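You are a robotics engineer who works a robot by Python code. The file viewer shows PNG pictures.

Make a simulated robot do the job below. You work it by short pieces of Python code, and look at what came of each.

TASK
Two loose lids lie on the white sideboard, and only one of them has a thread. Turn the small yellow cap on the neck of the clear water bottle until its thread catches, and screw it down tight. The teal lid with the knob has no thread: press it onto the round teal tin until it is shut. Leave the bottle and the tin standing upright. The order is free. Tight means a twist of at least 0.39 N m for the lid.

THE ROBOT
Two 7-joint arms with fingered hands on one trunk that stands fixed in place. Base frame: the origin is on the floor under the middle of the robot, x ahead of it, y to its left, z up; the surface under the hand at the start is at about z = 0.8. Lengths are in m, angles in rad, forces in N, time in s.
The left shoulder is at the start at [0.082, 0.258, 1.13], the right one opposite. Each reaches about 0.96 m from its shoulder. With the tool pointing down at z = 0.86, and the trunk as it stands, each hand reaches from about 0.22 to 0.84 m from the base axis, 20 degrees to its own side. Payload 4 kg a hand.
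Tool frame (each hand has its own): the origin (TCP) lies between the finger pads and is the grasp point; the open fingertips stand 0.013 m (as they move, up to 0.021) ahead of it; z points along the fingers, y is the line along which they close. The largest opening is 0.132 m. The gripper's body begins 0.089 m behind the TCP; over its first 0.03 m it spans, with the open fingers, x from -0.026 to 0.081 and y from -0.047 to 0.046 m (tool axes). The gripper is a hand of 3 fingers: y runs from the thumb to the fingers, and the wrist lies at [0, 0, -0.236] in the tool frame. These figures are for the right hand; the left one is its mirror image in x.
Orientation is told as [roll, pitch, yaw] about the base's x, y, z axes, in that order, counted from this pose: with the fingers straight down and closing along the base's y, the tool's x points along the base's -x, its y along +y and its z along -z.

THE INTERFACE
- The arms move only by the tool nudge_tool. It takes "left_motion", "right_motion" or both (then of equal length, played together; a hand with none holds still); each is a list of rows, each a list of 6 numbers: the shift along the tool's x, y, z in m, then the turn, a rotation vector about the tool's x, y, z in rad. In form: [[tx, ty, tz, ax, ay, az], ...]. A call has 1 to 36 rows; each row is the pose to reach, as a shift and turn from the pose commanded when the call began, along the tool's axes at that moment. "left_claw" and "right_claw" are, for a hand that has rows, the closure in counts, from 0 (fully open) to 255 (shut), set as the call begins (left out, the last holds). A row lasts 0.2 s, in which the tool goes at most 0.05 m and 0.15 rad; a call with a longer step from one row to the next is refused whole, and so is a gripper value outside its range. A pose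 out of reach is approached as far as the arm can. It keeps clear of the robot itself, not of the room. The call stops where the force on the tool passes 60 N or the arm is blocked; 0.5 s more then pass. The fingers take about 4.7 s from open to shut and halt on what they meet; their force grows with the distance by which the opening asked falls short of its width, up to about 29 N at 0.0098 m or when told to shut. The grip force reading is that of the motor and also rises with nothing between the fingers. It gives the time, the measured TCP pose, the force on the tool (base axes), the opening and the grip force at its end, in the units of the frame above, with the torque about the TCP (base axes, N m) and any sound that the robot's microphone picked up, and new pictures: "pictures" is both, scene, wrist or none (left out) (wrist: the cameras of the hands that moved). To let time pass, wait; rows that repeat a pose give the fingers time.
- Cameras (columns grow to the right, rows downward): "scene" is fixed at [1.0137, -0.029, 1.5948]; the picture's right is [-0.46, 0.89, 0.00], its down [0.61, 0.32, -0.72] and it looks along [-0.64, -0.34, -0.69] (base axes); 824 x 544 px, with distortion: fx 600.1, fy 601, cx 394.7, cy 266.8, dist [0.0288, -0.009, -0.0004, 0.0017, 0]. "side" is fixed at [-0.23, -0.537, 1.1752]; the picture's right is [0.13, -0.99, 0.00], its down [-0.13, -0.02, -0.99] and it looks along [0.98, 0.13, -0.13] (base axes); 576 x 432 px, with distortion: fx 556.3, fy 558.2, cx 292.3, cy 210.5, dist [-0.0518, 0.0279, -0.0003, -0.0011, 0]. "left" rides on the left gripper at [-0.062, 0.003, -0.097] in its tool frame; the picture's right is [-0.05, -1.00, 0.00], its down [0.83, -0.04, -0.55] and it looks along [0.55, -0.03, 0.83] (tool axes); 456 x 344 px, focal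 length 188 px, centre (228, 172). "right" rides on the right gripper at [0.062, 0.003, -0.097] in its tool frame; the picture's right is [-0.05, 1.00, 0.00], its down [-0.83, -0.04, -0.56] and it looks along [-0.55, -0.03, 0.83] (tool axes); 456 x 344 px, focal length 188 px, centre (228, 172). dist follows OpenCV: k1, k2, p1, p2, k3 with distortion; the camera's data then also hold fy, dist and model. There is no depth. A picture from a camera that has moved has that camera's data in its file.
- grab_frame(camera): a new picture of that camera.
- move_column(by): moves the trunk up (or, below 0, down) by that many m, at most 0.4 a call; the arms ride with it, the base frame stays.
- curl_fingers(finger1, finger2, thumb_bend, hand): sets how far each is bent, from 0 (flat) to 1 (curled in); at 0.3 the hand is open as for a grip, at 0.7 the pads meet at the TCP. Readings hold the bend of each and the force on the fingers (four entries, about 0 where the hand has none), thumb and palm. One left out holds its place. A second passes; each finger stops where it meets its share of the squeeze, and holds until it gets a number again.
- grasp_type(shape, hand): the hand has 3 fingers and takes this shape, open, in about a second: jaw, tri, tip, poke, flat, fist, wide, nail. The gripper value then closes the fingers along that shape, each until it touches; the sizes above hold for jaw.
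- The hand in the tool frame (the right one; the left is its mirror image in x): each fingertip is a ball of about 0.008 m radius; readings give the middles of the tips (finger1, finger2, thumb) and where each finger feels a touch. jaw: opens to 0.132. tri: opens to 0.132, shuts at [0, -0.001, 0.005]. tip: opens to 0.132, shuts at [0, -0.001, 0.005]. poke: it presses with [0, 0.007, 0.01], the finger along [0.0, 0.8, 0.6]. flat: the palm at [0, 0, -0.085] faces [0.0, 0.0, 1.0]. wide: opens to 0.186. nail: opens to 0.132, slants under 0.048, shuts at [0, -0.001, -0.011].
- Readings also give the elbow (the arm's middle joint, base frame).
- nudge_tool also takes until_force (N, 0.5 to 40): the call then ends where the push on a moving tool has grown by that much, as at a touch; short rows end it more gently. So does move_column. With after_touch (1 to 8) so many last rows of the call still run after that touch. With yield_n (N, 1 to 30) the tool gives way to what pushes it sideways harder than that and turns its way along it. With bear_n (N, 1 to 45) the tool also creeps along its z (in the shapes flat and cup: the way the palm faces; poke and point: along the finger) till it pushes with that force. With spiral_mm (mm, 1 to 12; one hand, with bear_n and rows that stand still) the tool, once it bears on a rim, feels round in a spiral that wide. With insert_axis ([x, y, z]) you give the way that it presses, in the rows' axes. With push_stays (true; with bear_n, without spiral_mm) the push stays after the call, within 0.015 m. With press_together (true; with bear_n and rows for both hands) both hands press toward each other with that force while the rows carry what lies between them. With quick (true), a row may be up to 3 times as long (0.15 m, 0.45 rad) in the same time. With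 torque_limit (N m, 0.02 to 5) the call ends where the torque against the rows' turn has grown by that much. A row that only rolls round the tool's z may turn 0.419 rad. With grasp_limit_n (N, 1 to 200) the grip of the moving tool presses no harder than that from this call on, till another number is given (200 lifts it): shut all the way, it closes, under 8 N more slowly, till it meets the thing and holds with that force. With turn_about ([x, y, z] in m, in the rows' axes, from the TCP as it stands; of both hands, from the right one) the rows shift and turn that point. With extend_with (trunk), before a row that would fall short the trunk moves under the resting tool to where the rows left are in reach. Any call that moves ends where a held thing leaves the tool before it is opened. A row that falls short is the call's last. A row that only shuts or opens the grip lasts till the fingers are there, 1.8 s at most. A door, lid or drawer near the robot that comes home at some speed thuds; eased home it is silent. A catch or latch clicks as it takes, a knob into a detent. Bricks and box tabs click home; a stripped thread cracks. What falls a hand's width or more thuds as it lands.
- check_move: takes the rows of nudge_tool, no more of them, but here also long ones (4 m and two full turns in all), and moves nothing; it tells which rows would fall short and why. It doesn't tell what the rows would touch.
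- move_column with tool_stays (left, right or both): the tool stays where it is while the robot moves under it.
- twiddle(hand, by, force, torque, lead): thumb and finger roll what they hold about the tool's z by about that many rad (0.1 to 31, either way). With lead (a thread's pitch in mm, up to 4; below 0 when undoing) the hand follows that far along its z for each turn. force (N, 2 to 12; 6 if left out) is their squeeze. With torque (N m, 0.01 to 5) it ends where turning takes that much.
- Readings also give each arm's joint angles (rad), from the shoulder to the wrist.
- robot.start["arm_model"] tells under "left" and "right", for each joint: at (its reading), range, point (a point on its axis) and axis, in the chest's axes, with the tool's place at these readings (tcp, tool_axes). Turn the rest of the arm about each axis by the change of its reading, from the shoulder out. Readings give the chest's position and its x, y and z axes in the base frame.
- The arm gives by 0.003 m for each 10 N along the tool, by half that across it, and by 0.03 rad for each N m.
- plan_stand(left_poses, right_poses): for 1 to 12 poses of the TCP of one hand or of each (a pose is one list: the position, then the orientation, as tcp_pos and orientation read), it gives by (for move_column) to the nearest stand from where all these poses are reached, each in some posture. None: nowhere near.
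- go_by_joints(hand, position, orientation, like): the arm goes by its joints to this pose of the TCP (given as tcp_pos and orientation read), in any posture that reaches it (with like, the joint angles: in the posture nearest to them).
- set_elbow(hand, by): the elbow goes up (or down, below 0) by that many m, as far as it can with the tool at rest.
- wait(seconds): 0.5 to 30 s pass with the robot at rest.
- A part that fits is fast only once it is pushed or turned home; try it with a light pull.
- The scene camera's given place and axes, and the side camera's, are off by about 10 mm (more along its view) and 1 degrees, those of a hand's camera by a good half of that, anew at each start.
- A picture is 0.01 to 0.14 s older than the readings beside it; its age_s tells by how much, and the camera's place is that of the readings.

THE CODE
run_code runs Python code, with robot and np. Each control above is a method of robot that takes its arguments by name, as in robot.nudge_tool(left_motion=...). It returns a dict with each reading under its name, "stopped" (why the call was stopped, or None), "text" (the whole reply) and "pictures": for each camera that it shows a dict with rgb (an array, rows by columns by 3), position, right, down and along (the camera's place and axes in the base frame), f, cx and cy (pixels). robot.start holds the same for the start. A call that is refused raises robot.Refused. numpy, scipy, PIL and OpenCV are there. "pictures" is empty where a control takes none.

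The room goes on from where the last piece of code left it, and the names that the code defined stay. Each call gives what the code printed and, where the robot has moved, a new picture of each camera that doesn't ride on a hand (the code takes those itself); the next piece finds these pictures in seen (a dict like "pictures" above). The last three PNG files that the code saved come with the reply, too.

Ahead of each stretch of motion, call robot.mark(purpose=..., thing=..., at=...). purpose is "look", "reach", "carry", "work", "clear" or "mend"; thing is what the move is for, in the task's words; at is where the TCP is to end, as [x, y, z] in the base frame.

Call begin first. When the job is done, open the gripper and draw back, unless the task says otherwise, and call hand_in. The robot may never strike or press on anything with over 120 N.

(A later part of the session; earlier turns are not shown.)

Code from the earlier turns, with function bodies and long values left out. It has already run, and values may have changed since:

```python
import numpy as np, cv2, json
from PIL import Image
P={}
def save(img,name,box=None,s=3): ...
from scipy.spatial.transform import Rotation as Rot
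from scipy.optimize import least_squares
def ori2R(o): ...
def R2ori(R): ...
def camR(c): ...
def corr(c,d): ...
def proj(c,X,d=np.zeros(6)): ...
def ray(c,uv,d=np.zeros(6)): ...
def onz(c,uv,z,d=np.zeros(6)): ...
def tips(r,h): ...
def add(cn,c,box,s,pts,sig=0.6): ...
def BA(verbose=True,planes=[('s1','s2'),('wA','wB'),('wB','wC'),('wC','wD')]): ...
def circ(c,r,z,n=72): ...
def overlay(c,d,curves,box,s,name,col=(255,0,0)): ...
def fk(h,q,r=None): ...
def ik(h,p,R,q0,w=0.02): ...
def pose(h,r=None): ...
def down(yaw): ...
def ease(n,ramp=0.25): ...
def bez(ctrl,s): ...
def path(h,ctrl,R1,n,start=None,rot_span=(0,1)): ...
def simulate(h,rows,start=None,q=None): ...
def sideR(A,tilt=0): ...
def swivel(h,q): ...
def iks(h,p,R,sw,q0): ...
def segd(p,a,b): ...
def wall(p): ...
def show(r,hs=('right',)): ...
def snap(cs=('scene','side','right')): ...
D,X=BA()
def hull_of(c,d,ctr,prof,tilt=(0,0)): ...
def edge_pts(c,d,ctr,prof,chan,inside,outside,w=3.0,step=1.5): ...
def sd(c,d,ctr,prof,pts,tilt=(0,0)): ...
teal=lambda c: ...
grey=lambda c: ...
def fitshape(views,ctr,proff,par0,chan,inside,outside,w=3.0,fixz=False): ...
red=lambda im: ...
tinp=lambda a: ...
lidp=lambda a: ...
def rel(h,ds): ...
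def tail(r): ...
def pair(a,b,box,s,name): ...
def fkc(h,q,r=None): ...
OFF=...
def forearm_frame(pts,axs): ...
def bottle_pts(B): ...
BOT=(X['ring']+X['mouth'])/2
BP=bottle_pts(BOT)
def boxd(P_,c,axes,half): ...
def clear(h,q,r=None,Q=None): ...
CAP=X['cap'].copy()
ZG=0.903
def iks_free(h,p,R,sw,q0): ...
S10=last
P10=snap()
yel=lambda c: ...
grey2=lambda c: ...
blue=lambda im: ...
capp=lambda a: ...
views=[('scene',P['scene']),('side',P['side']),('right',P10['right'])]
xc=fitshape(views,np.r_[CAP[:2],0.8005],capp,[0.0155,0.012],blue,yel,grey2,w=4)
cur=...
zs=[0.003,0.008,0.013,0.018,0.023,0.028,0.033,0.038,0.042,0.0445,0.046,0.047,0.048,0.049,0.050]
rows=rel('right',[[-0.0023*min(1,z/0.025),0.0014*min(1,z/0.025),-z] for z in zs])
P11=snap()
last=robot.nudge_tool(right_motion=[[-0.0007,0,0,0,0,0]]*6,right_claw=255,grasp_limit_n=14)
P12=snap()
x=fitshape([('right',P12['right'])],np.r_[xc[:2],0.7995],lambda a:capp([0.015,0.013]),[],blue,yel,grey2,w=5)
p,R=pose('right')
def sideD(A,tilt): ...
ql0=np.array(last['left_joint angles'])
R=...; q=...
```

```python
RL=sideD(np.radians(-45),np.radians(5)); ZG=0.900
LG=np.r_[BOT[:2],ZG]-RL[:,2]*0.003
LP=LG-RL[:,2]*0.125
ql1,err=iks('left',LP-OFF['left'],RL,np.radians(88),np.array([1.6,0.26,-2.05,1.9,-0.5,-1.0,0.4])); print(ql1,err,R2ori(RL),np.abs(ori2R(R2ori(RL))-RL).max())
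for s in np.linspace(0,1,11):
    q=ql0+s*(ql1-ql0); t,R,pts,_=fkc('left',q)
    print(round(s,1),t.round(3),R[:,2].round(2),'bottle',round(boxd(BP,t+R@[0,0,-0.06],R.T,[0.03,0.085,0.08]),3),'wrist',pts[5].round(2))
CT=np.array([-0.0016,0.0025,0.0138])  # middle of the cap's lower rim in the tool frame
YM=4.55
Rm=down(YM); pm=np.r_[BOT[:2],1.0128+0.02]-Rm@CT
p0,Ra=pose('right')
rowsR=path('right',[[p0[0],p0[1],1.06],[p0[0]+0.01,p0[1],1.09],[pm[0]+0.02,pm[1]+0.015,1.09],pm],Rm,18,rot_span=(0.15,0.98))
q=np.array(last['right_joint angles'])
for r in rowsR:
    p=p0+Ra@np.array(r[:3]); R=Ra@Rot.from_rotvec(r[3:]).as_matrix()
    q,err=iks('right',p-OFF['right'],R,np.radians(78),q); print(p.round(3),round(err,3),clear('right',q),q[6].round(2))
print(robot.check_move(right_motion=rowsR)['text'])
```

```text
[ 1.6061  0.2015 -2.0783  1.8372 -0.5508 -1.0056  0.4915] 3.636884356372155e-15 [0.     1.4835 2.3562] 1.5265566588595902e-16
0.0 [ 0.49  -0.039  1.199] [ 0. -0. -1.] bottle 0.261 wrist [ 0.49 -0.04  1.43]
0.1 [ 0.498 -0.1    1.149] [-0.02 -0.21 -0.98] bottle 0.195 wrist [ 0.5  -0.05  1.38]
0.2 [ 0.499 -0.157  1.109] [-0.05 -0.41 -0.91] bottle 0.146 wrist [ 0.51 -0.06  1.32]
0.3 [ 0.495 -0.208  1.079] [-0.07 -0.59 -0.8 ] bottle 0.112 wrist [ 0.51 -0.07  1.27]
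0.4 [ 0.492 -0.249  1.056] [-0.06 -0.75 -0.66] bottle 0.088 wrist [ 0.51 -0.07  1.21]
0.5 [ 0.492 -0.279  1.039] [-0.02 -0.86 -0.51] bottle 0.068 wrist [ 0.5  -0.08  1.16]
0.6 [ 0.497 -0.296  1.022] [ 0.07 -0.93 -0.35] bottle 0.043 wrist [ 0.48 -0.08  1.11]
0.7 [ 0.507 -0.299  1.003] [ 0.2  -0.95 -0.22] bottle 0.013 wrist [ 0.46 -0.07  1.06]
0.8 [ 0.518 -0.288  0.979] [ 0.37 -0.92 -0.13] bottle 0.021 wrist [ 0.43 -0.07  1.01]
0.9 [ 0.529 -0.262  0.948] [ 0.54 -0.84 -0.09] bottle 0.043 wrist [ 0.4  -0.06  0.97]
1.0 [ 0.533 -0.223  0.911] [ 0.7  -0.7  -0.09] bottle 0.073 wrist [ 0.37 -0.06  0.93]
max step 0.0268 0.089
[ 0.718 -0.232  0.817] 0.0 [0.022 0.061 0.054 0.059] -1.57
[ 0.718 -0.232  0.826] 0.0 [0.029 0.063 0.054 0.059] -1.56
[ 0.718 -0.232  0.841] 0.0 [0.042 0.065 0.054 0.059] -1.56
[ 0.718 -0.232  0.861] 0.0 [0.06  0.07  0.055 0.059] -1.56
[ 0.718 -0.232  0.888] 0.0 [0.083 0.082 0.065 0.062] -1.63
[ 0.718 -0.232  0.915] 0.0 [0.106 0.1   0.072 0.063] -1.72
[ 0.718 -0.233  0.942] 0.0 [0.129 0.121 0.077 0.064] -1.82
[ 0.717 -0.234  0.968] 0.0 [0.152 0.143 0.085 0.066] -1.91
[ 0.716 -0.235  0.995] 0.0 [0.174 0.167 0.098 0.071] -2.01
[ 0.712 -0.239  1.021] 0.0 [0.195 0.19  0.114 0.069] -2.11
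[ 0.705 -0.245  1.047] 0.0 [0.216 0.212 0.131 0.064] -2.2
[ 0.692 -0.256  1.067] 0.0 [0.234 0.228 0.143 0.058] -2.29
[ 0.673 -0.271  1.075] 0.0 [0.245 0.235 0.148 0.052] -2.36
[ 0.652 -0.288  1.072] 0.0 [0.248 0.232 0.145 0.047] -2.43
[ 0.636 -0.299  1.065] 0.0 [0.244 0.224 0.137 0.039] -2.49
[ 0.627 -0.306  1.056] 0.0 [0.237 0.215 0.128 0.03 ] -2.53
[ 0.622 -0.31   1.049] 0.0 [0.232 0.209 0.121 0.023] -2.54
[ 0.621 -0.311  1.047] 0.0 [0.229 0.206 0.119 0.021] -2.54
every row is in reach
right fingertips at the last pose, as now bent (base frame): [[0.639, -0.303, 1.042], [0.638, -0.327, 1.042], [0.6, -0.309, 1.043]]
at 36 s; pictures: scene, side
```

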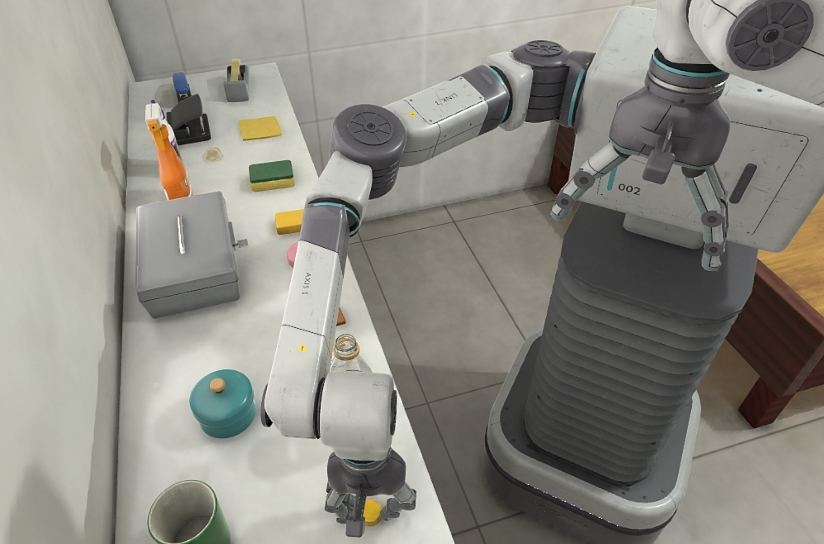

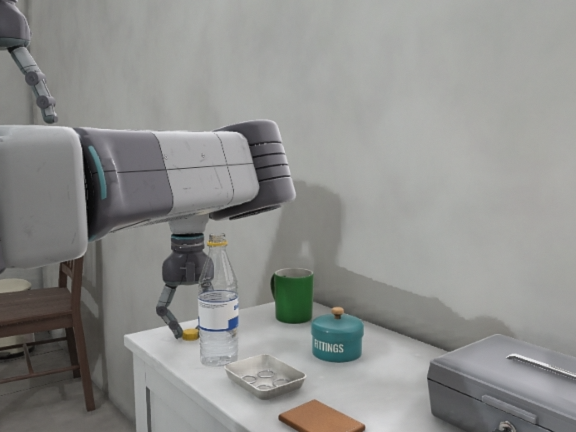

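```python
def left_rows(n,q0,q1,ctrl):
    p0,Ra=pose('left'); s=ease(n); ps=bez([p0]+ctrl,s); rows=[]; qs=[]
    Rf0=fk('left',q0)[1]
    for si,p in zip(s,ps):
        ql=q0+si*(q1-q0)
        f=lambda x:np.r_[(fkc('left',np.r_[x,ql[4:]])[0]-p)*30,0.1*(x-ql[:4])]
        q=np.r_[least_squares(f,ql[:4]).x,ql[4:]]; R=fk('left',q)[1]
        rows.append(list((p-p0)@Ra)+list(Rot.from_matrix(Ra.T@R).as_rotvec())); qs.append(q)
    Rs=Rot.from_rotvec(np.vstack([np.zeros(3),np.array(rows)[:,3:]]))
    print('rot steps',(Rs[:-1].inv()*Rs[1:]).magnitude().round(3), np.linalg.norm(np.diff(np.array(rows)[:,3:],axis=0),axis=1).max())
    return rows,qs
n=30
rowsL,qs=left_rows(n,ql0,ql1,[LP-RL[:,2]*0.07+[0,0,0.04],LP])
for q in qs[::3]+qs[-1:]:
    t,R,pts,_=fkc('left',q); print(q.round(2),t.round(3),R[:,2].round(2),'bottle',round(boxd(BP,t+R@[0,0,-0.06],R.T,[0.03,0.085,0.08]),3),'wrist',pts[5].round(2),'elbow',pts[3].round(2))
print(np.linalg.norm(rowsL[-1][3:]))
p0,Ra=pose('right')
rowsR=path('right',[[p0[0],p0[1],1.06],[p0[0]+0.01,p0[1],1.09],[pm[0]+0.02,pm[1]+0.015,1.09],pm],Rm,n,rot_span=(0.15,0.98))
print(robot.check_move(right_motion=rowsR,left_motion=rowsL)['text'])
```

```text
rot steps [0.009 0.019 0.032 0.046 0.06  0.075 0.092 0.111 0.117 0.122 0.127 0.131 0.134 0.135 0.136 0.135 0.133 0.131 0.127 0.123 0.119 0.116 0.112 0.095 0.08  0.066
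 0.051 0.037 0.023 0.008] 0.13708469865074763
[ 2.29  0.2  -1.44  1.26 -1.15  1.92 -0.41] [ 0.488 -0.039  1.197] [ 0.01 -0.   -1.  ] bottle 0.261 wrist [ 0.49 -0.04  1.43] elbow [0.38 0.29 1.29]
[ 2.29  0.26 -1.47  1.35 -1.13  1.79 -0.37] [ 0.488 -0.047  1.184] [ 0.03 -0.1  -0.99] bottle 0.252 wrist [ 0.48 -0.02  1.42] elbow [0.38 0.31 1.29]
[ 2.26  0.38 -1.53  1.52 -1.07  1.5  -0.28] [ 0.488 -0.063  1.154] [ 0.04 -0.3  -0.95] bottle 0.233 wrist [0.48 0.01 1.38] elbow [0.38 0.35 1.28]
[ 2.19  0.53 -1.63  1.7  -0.99  1.11 -0.16] [ 0.488 -0.087  1.114] [ 0.02 -0.56 -0.82] bottle 0.206 wrist [0.48 0.05 1.31] elbow [0.37 0.4  1.25]
[ 2.1   0.62 -1.74  1.83 -0.91  0.72 -0.04] [ 0.49  -0.11   1.074] [ 0.02 -0.77 -0.64] bottle 0.177 wrist [0.49 0.07 1.23] elbow [0.37 0.43 1.21]
[ 1.99  0.65 -1.85  1.93 -0.83  0.33  0.08] [ 0.493 -0.134  1.035] [ 0.09 -0.89 -0.44] bottle 0.153 wrist [0.47 0.08 1.14] elbow [0.37 0.44 1.17]
[ 1.87  0.6  -1.95  1.98 -0.75 -0.06  0.2 ] [ 0.499 -0.159  0.996] [ 0.22 -0.93 -0.29] bottle 0.135 wrist [0.45 0.06 1.06] elbow [0.39 0.42 1.14]
[ 1.76  0.48 -2.02  1.99 -0.67 -0.45  0.32] [ 0.508 -0.184  0.958] [ 0.41 -0.89 -0.19] bottle 0.115 wrist [0.41 0.03 1.  ] elbow [0.4  0.39 1.1 ]
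[ 1.66  0.33 -2.06  1.92 -0.6  -0.79  0.42] [ 0.52  -0.207  0.928] [ 0.59 -0.8  -0.13] bottle 0.092 wrist [ 0.38 -0.02  0.96] elbow [0.42 0.34 1.07]
[ 1.62  0.22 -2.08  1.85 -0.56 -0.97  0.48] [ 0.53  -0.22   0.914] [ 0.69 -0.72 -0.09] bottle 0.077 wrist [ 0.37 -0.05  0.94] elbow [0.42 0.3  1.05]
[ 1.61  0.2  -2.08  1.84 -0.55 -1.01  0.49] [ 0.533 -0.223  0.911] [ 0.7  -0.7  -0.09] bottle 0.073 wrist [ 0.37 -0.06  0.93] elbow [0.42 0.3  1.05]
2.5712799105780944
max step 0.0161 0.054
every row is in reach
left fingertips at the last pose, as now bent (base frame): [[0.482, -0.277, 0.9], [0.484, -0.278, 0.924], [0.588, -0.171, 0.912]]
right fingertips at the last pose, as now bent (base frame): [[0.639, -0.303, 1.042], [0.638, -0.327, 1.042], [0.6, -0.309, 1.043]]
at 36 s; pictures: scene, side
```

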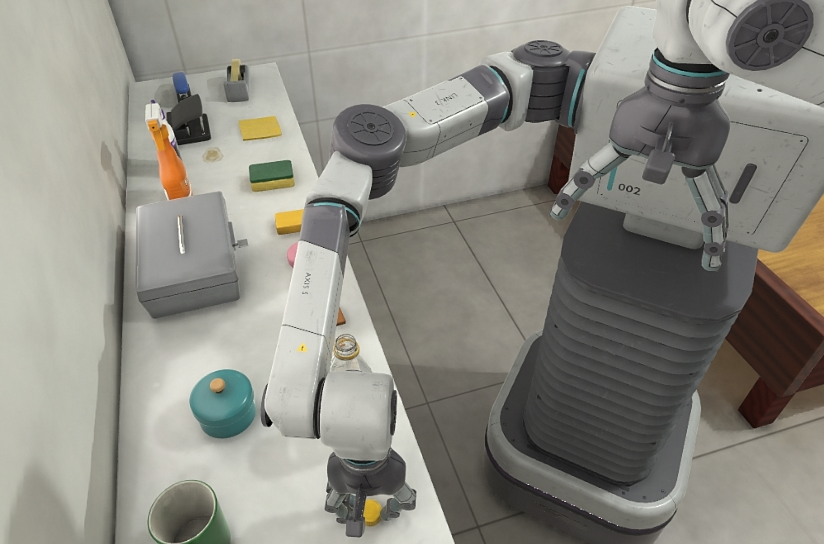

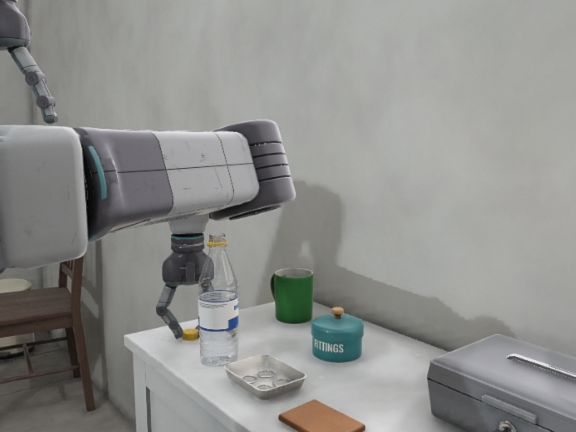

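```python
robot.mark(purpose='carry',thing='small yellow cap',at=pm.tolist())
last=robot.nudge_tool(right_motion=rowsR,left_motion=rowsL,left_claw=50)
show(last,('left','right')); print(tail(last))
S13=last; P13=snap(('scene','side','right','left'))
neck=[circ(BOT,0.0135,1.0128,36),circ(BOT,0.0165,1.0003,36),circ(BOT,0.032,0.913)]
overlay(P13['right'],D['right'],neck,(150,90,320,230),7,'a.png')
overlay(P13['left'],D['left'],neck,(0,0,456,344),3,'b.png')
a=overlay(P13['side'],D['side'],[],(175,185,255,265),9,None); b=overlay(P13['scene'],D['scene'],[],(305,290,385,370),9,None)
Image.fromarray(np.hstack([a,b])).save('c.png')
```

```text
t 43.5 stopped: None
left {'tcp_pos': [0.5328, -0.2208, 0.9129], 'orientation': [0.029, 1.48, 2.386], 'ft_force': [-1.3, -0.2, 0.3], 'moment': [0.01, 0.0, -0.01], 'gripper_width': 0.1063, 'grip_force': 0.0, 'shape': 'jaw', 'bend': [0.38, 0.38, 0.38], 'finger forces': [0.0, 0.0, 0.0, 0.1, 0.0, 0.0], 'fingertips': [[-0.0113, 0.0615, 0.0058], [0.0125, 0.0611, 0.0059], [-0.001, -0.0611, 0.0035]], 'joint angles': [1.41, 0.258, -1.899, 1.827, -0.597, -0.925, 0.3], 'elbow': [0.39, 0.3157, 0.9948]}
right {'tcp_pos': [0.6194, -0.3133, 1.0471], 'orientation': [0.002, 0.002, -1.727], 'ft_force': [-1.2, 0.2, 0.2], 'moment': [-0.04, 0.0, 0.01], 'gripper_width': 0.024, 'grip_force': 13.5, 'shape': 'jaw', 'bend': [0.64, 0.63, 0.63], 'finger forces': [5.9, 6.5, 0.0, 0.0, 11.6, 0.1], 'fingertips': [[0.0121, 0.0177, 0.0049], [-0.0119, 0.0195, 0.0045], [0.0, -0.02, 0.0045]], 'touch': [[0.0079, 0.0143, 0.0045], [-0.009, 0.0144, 0.0039], [-0.0014, -0.0141, 0.0036]], 'joint angles': [2.199, 0.897, -1.768, 1.367, -1.353, 1.738, -2.52], 'elbow': [0.3003, -0.5058, 1.2148]}
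{"left joints allow a turn about the tool's z of": [4.189, -3.316], "right joints allow a turn about the tool's z of": [5.585, -0.349], 'trunk travel left (down, up)': [-0.17, 0.292], 'chest position': [0.0487, -0.0013, 1.1365]}
["left joints allow a turn about the tool's z of: [4.189, -3.316]", "right joints allow a turn about the tool's z of: [5.585, -0.349]"]
at 44 s; pictures: scene, side, a.png, b.png, c.png
```

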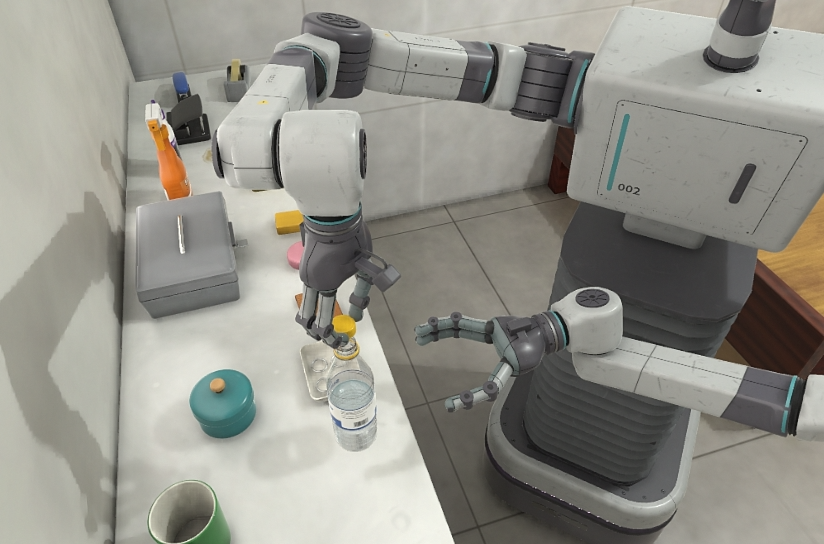

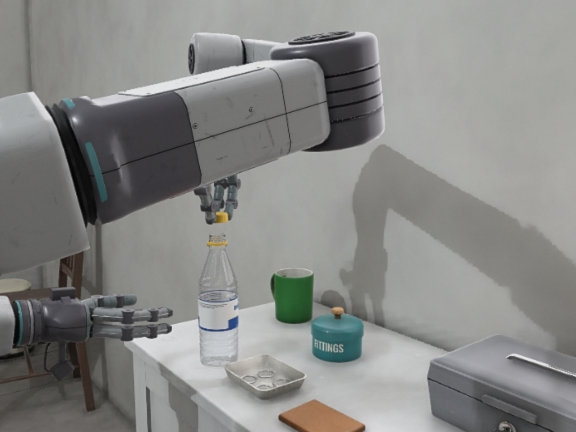

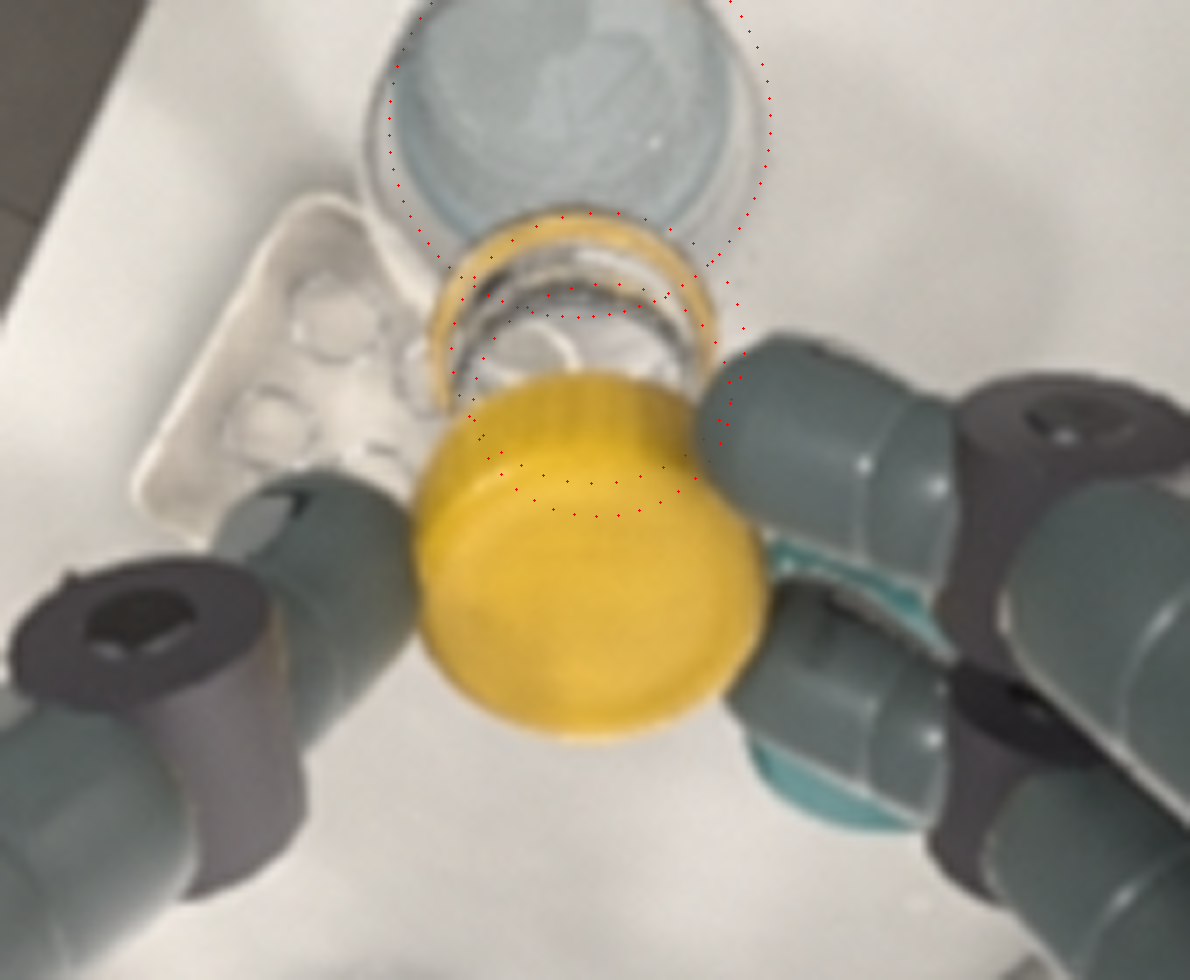

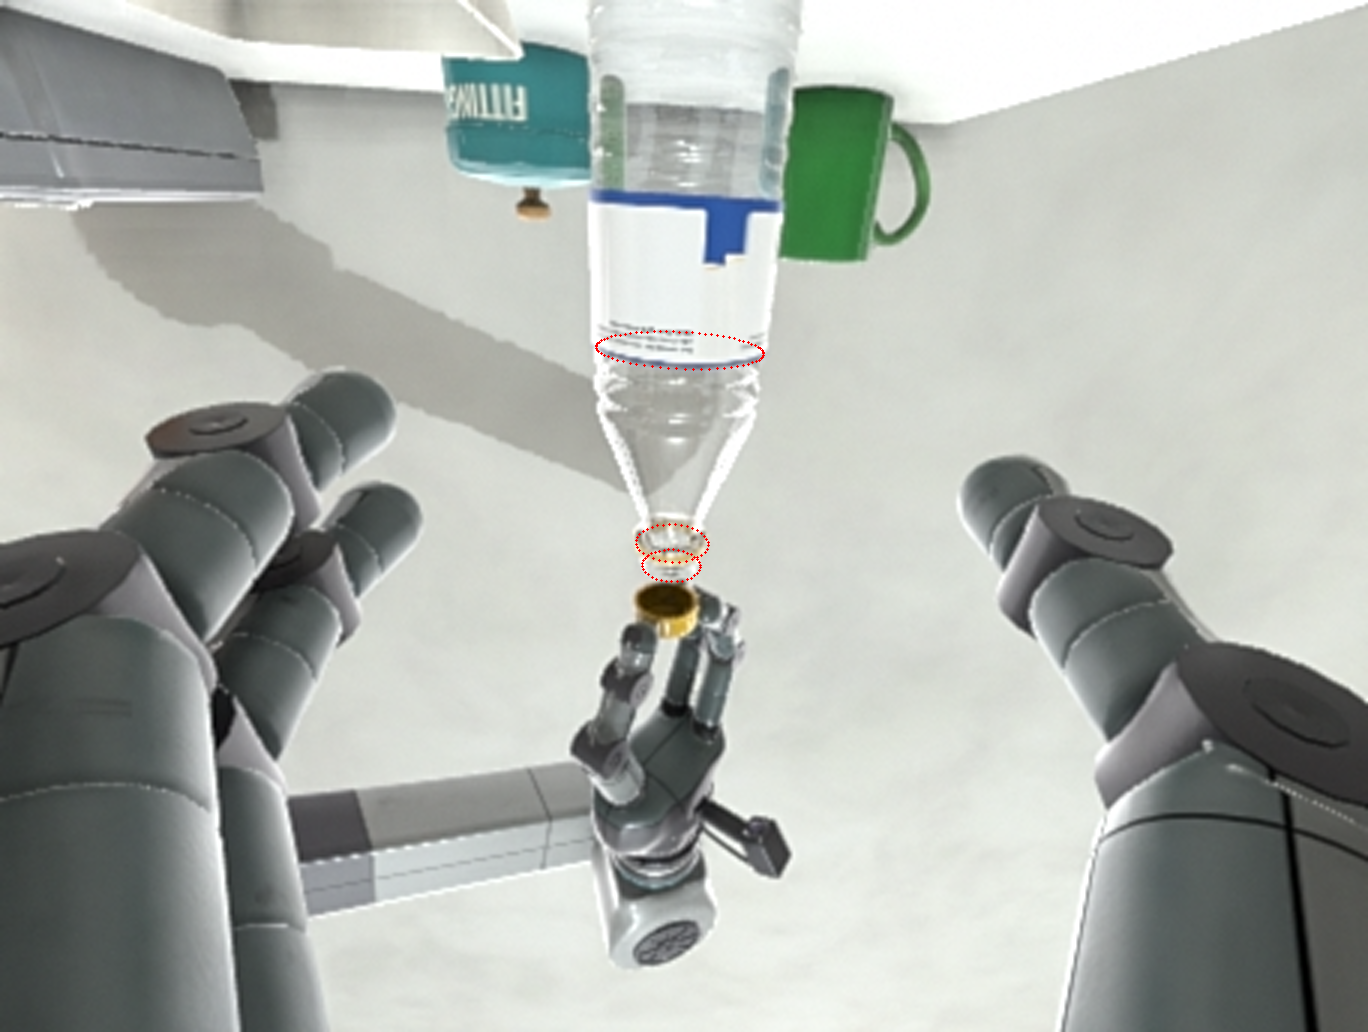

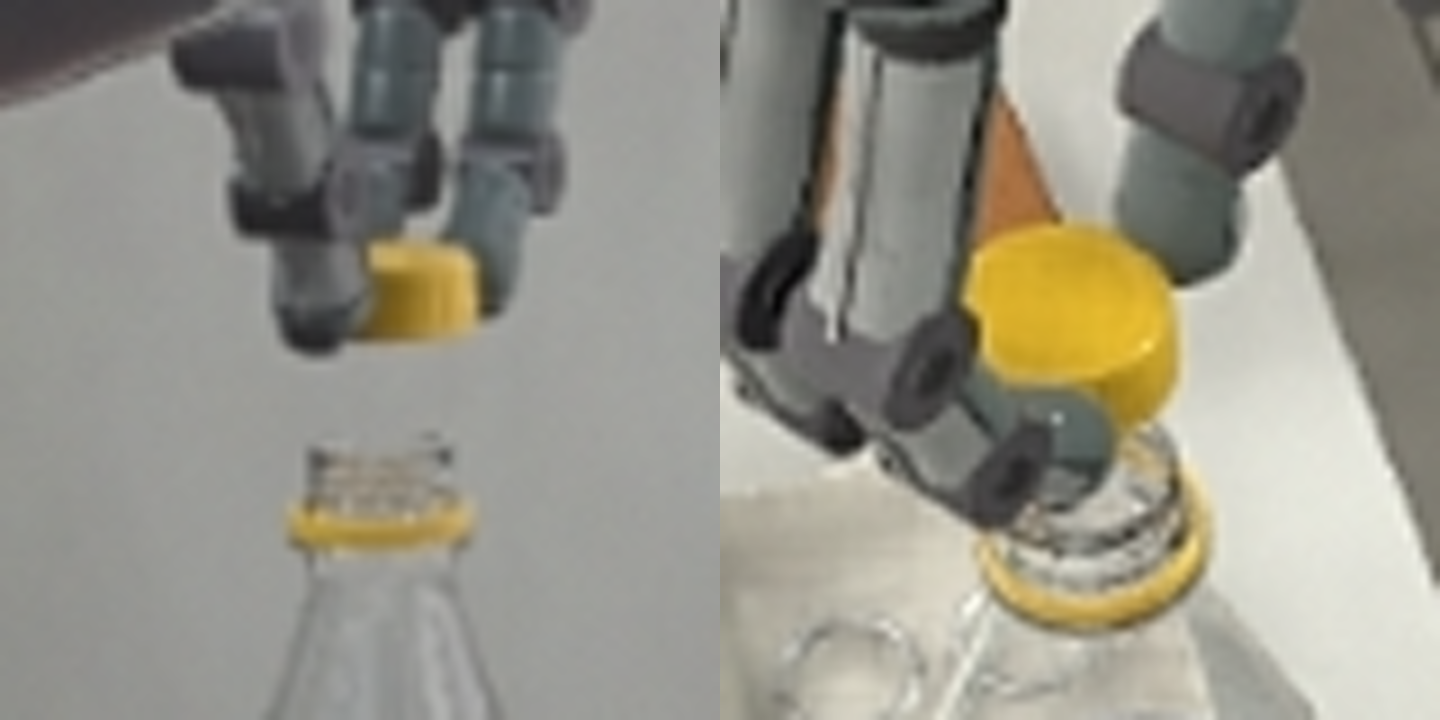

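```python
LG=np.array([0.622,-0.3128,ZG])-RL[:,2]*0.003
robot.mark(purpose='reach',thing='clear water bottle',at=LG.tolist())
rows=path('left',[LG],RL,9)
last=robot.nudge_tool(left_motion=rows,left_claw=85)
show(last,('left','right')); print(tail(last))
S14=last; P14=snap(('scene','side','right','left'))
tl=[tips(S14,'left')]; print(tl)
overlay(P14['right'],D['right'],neck+tl,(150,50,320,200),7,'a.png')
overlay(P14['left'],D['left'],neck+tl,(0,0,456,344),3,'b.png')
a=overlay(P14['side'],D['side'],tl+[circ(BOT,0.032,0.9)],(160,260,260,360),7,None); b=overlay(P14['scene'],D['scene'],tl+[circ(BOT,0.032,0.9)],(310,345,410,445),7,None)
Image.fromarray(np.hstack([a,b])).save('c.png')
```

```text
max step 0.0186 0.001
t 46.4 stopped: None
left {'tcp_pos': [0.6184, -0.3116, 0.8998], 'orientation': [0.03, 1.48, 2.389], 'ft_force': [0.2, -0.2, 0.1], 'moment': [-0.06, 0.01, 0.01], 'gripper_width': 0.0866, 'grip_force': 0.0, 'shape': 'jaw', 'bend': [0.43, 0.43, 0.45], 'finger forces': [0.1, 0.0, 0.0, 0.0, 0.0, 0.0], 'fingertips': [[-0.0124, 0.0526, 0.0056], [0.0124, 0.0523, 0.0051], [0.0002, -0.052, 0.0051]], 'joint angles': [1.396, -0.016, -1.831, 1.333, -0.6, -0.698, 0.401], 'elbow': [0.3919, 0.2234, 0.9926]}
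right {'tcp_pos': [0.6195, -0.3133, 1.0471], 'orientation': [0.002, 0.002, -1.727], 'ft_force': [-0.4, -0.3, 0.3], 'moment': [0.0, 0.0, 0.01], 'gripper_width': 0.024, 'grip_force': 13.8, 'shape': 'jaw', 'bend': [0.64, 0.63, 0.63], 'finger forces': [5.9, 6.6, 0.0, 0.0, 11.6, 0.1], 'fingertips': [[0.0121, 0.0177, 0.0049], [-0.0119, 0.0195, 0.0045], [0.0, -0.02, 0.0045]], 'touch': [[0.0084, 0.0141, 0.0034], [-0.0092, 0.0149, 0.0041], [-0.001, -0.0129, 0.004]], 'joint angles': [2.197, 0.897, -1.768, 1.367, -1.353, 1.737, -2.52], 'elbow': [0.3026, -0.5052, 1.2205]}
{"left joints allow a turn about the tool's z of": [4.189, -2.443], 'trunk travel left (down, up)': [-0.17, 0.292], 'chest position': [0.0485, -0.0031, 1.1367]}
["left joints allow a turn about the tool's z of: [4.189, -2.443]"]
[array([[ 0.5844, -0.3521,  0.8871],
       [ 0.5859, -0.353 ,  0.9118],
       [ 0.6587, -0.2783,  0.8994]])]
at 46 s; pictures: scene, side, a.png, b.png, c.png
```

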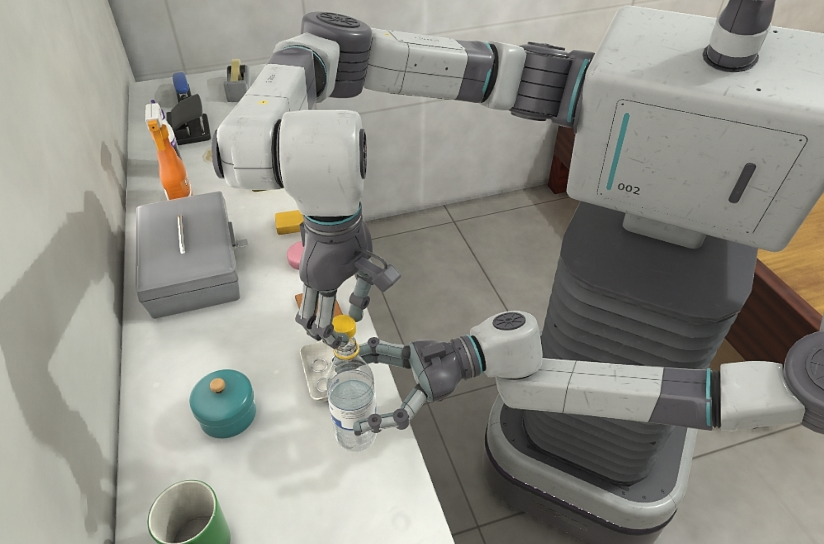

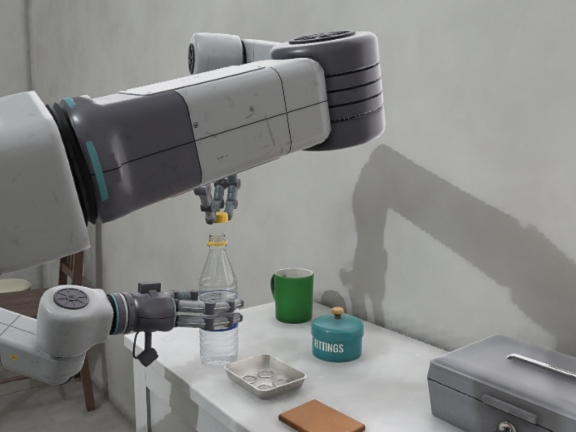

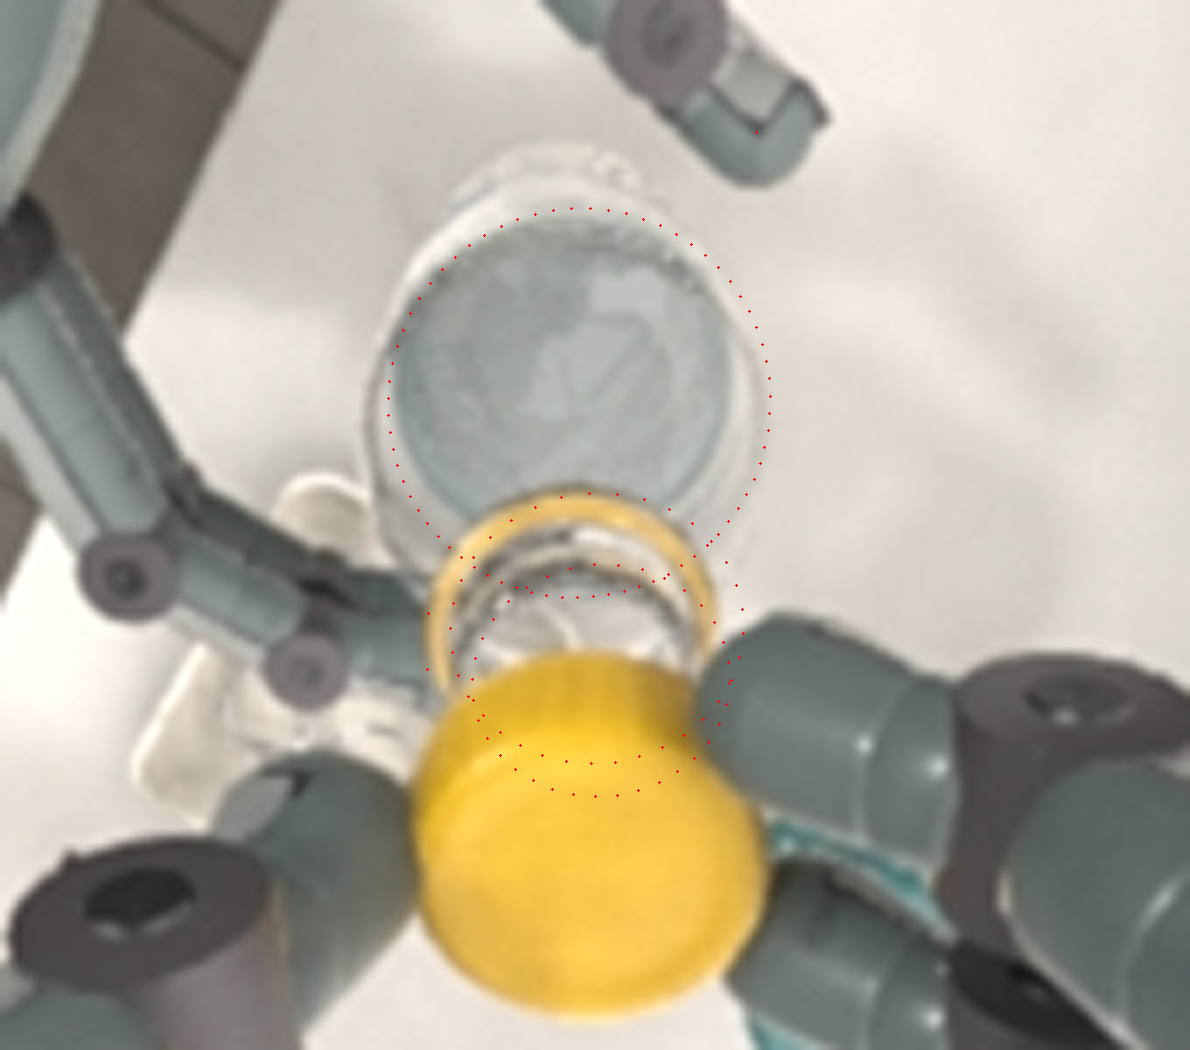

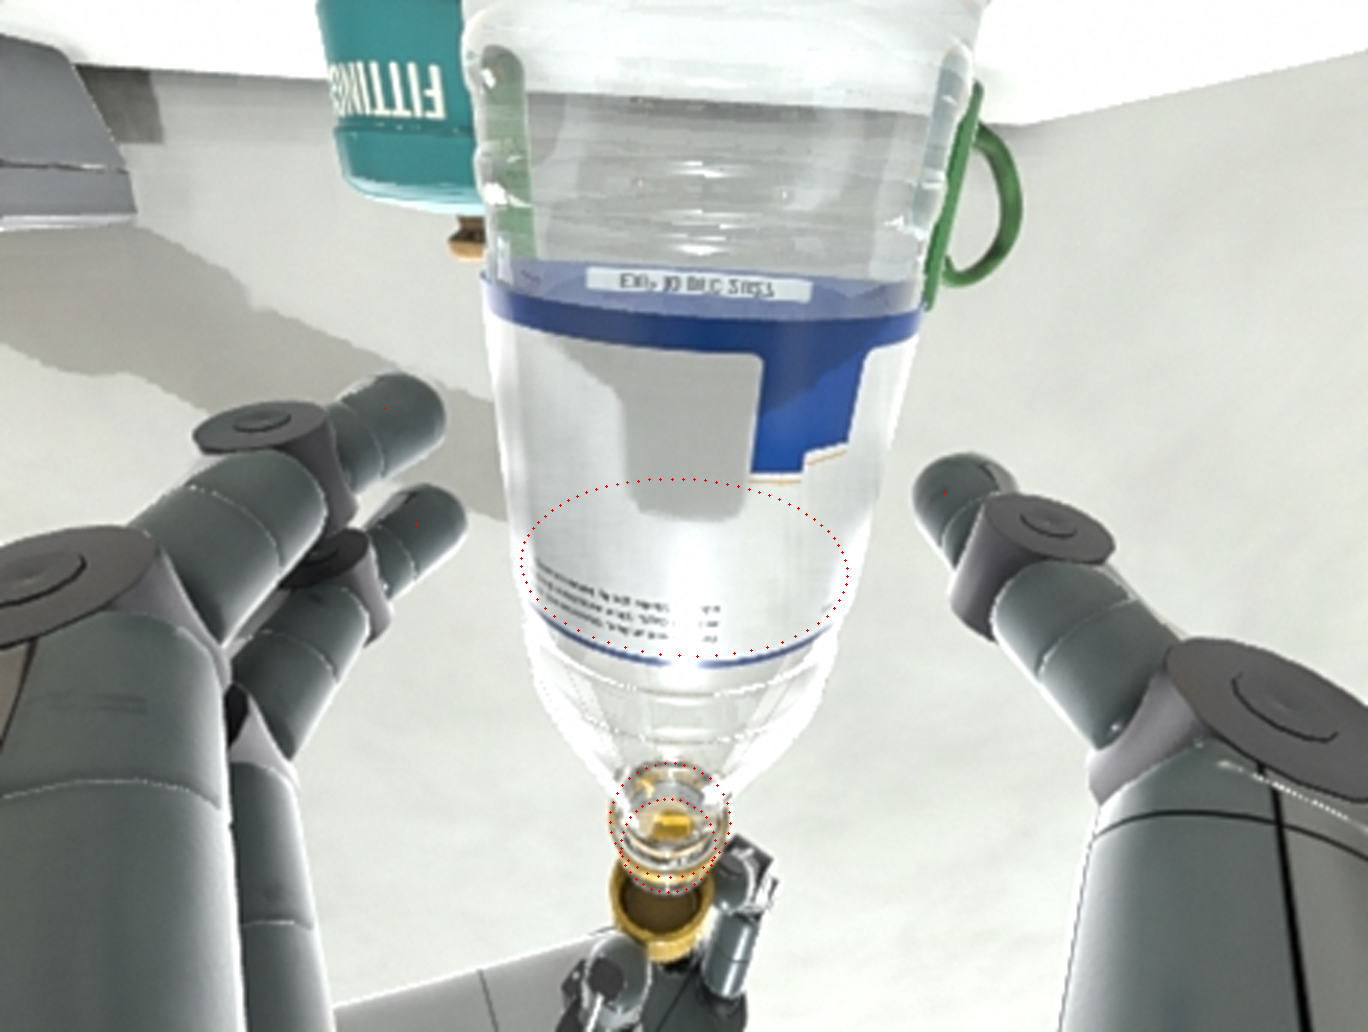

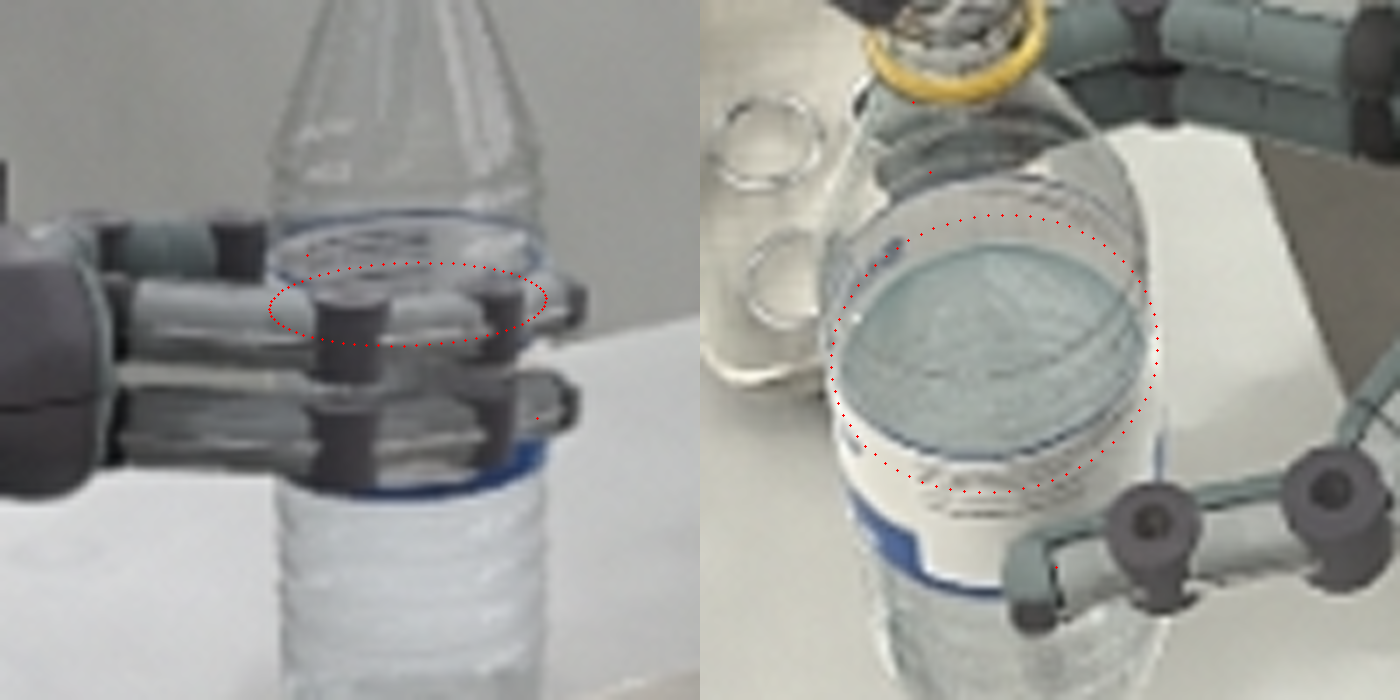

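```python
rows=[[0,-0.0004,-0.001,0,0,0]]+[[0,-0.0007,-0.002,0,0,0]]*7
last=robot.nudge_tool(left_motion=rows,left_claw=255,grasp_limit_n=18)
show(last,('left','right')); print(tail(last))
S15=last; P15=snap(('scene','side','right','left'))
def look(PP,cur=[]):
    overlay(PP['right'],D['right'],cur,(170,100,300,215),9,'a.png')
    overlay(PP['left'],D['left'],cur,(170,230,280,344),9,'b.png')
    a=overlay(PP['side'],D['side'],cur,(185,200,250,265),11,None); b=overlay(PP['scene'],D['scene'],cur,(313,305,378,370),11,None)
    Image.fromarray(np.hstack([a,b])).save('c.png')
look(P15)
```

```text
t 48.5 stopped: None
left {'tcp_pos': [0.619, -0.3092, 0.8994], 'orientation': [-0.035, 1.491, 2.324], 'ft_force': [-1.0, -1.0, 0.9], 'mean force': [-0.27, -0.31, 0.15], 'moment': [0.02, -0.02, -0.02], 'gripper_width': 0.0551, 'grip_force': 18.2, 'shape': 'jaw', 'bend': [0.54, 0.54, 0.53], 'finger forces': [7.9, 7.3, 0.1, 0.1, 14.3, 0.1], 'fingertips': [[-0.0126, 0.0351, 0.0053], [0.0122, 0.0343, 0.005], [-0.0009, -0.0377, 0.0037]], 'touch': [[-0.0119, 0.0289, 0.0065], [0.0112, 0.0288, 0.0063], [0.0004, -0.0322, 0.0034]], 'joint angles': [1.407, -0.012, -1.845, 1.335, -0.618, -0.707, 0.428], 'elbow': [0.3946, 0.2226, 0.9974]}
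right {'tcp_pos': [0.6194, -0.3134, 1.047], 'orientation': [0.002, 0.002, -1.727], 'ft_force': [-0.1, 0.3, 0.8], 'mean force': [0.15, -0.05, 0.0], 'moment': [0.01, 0.02, -0.03], 'gripper_width': 0.0235, 'grip_force': 14.3, 'shape': 'jaw', 'bend': [0.64, 0.63, 0.63], 'finger forces': [6.0, 6.4, 0.0, 0.0, 11.6, 0.0], 'fingertips': [[0.0121, 0.0177, 0.0049], [-0.0119, 0.0195, 0.0045], [0.0, -0.02, 0.0045]], 'touch': [[0.0085, 0.0147, 0.0042], [-0.009, 0.0142, 0.0038], [-0.0011, -0.0138, 0.0037]], 'joint angles': [2.197, 0.897, -1.768, 1.367, -1.353, 1.737, -2.52], 'elbow': [0.3026, -0.5052, 1.2205]}
{"left joints allow a turn about the tool's z of": [4.189, -2.443], 'trunk travel left (down, up)': [-0.17, 0.292], 'chest position': [0.0485, -0.0033, 1.1365]}
["left joints allow a turn about the tool's z of: [4.189, -2.443]"]
at 48 s; pictures: scene, side, a.png, b.png, c.png
```

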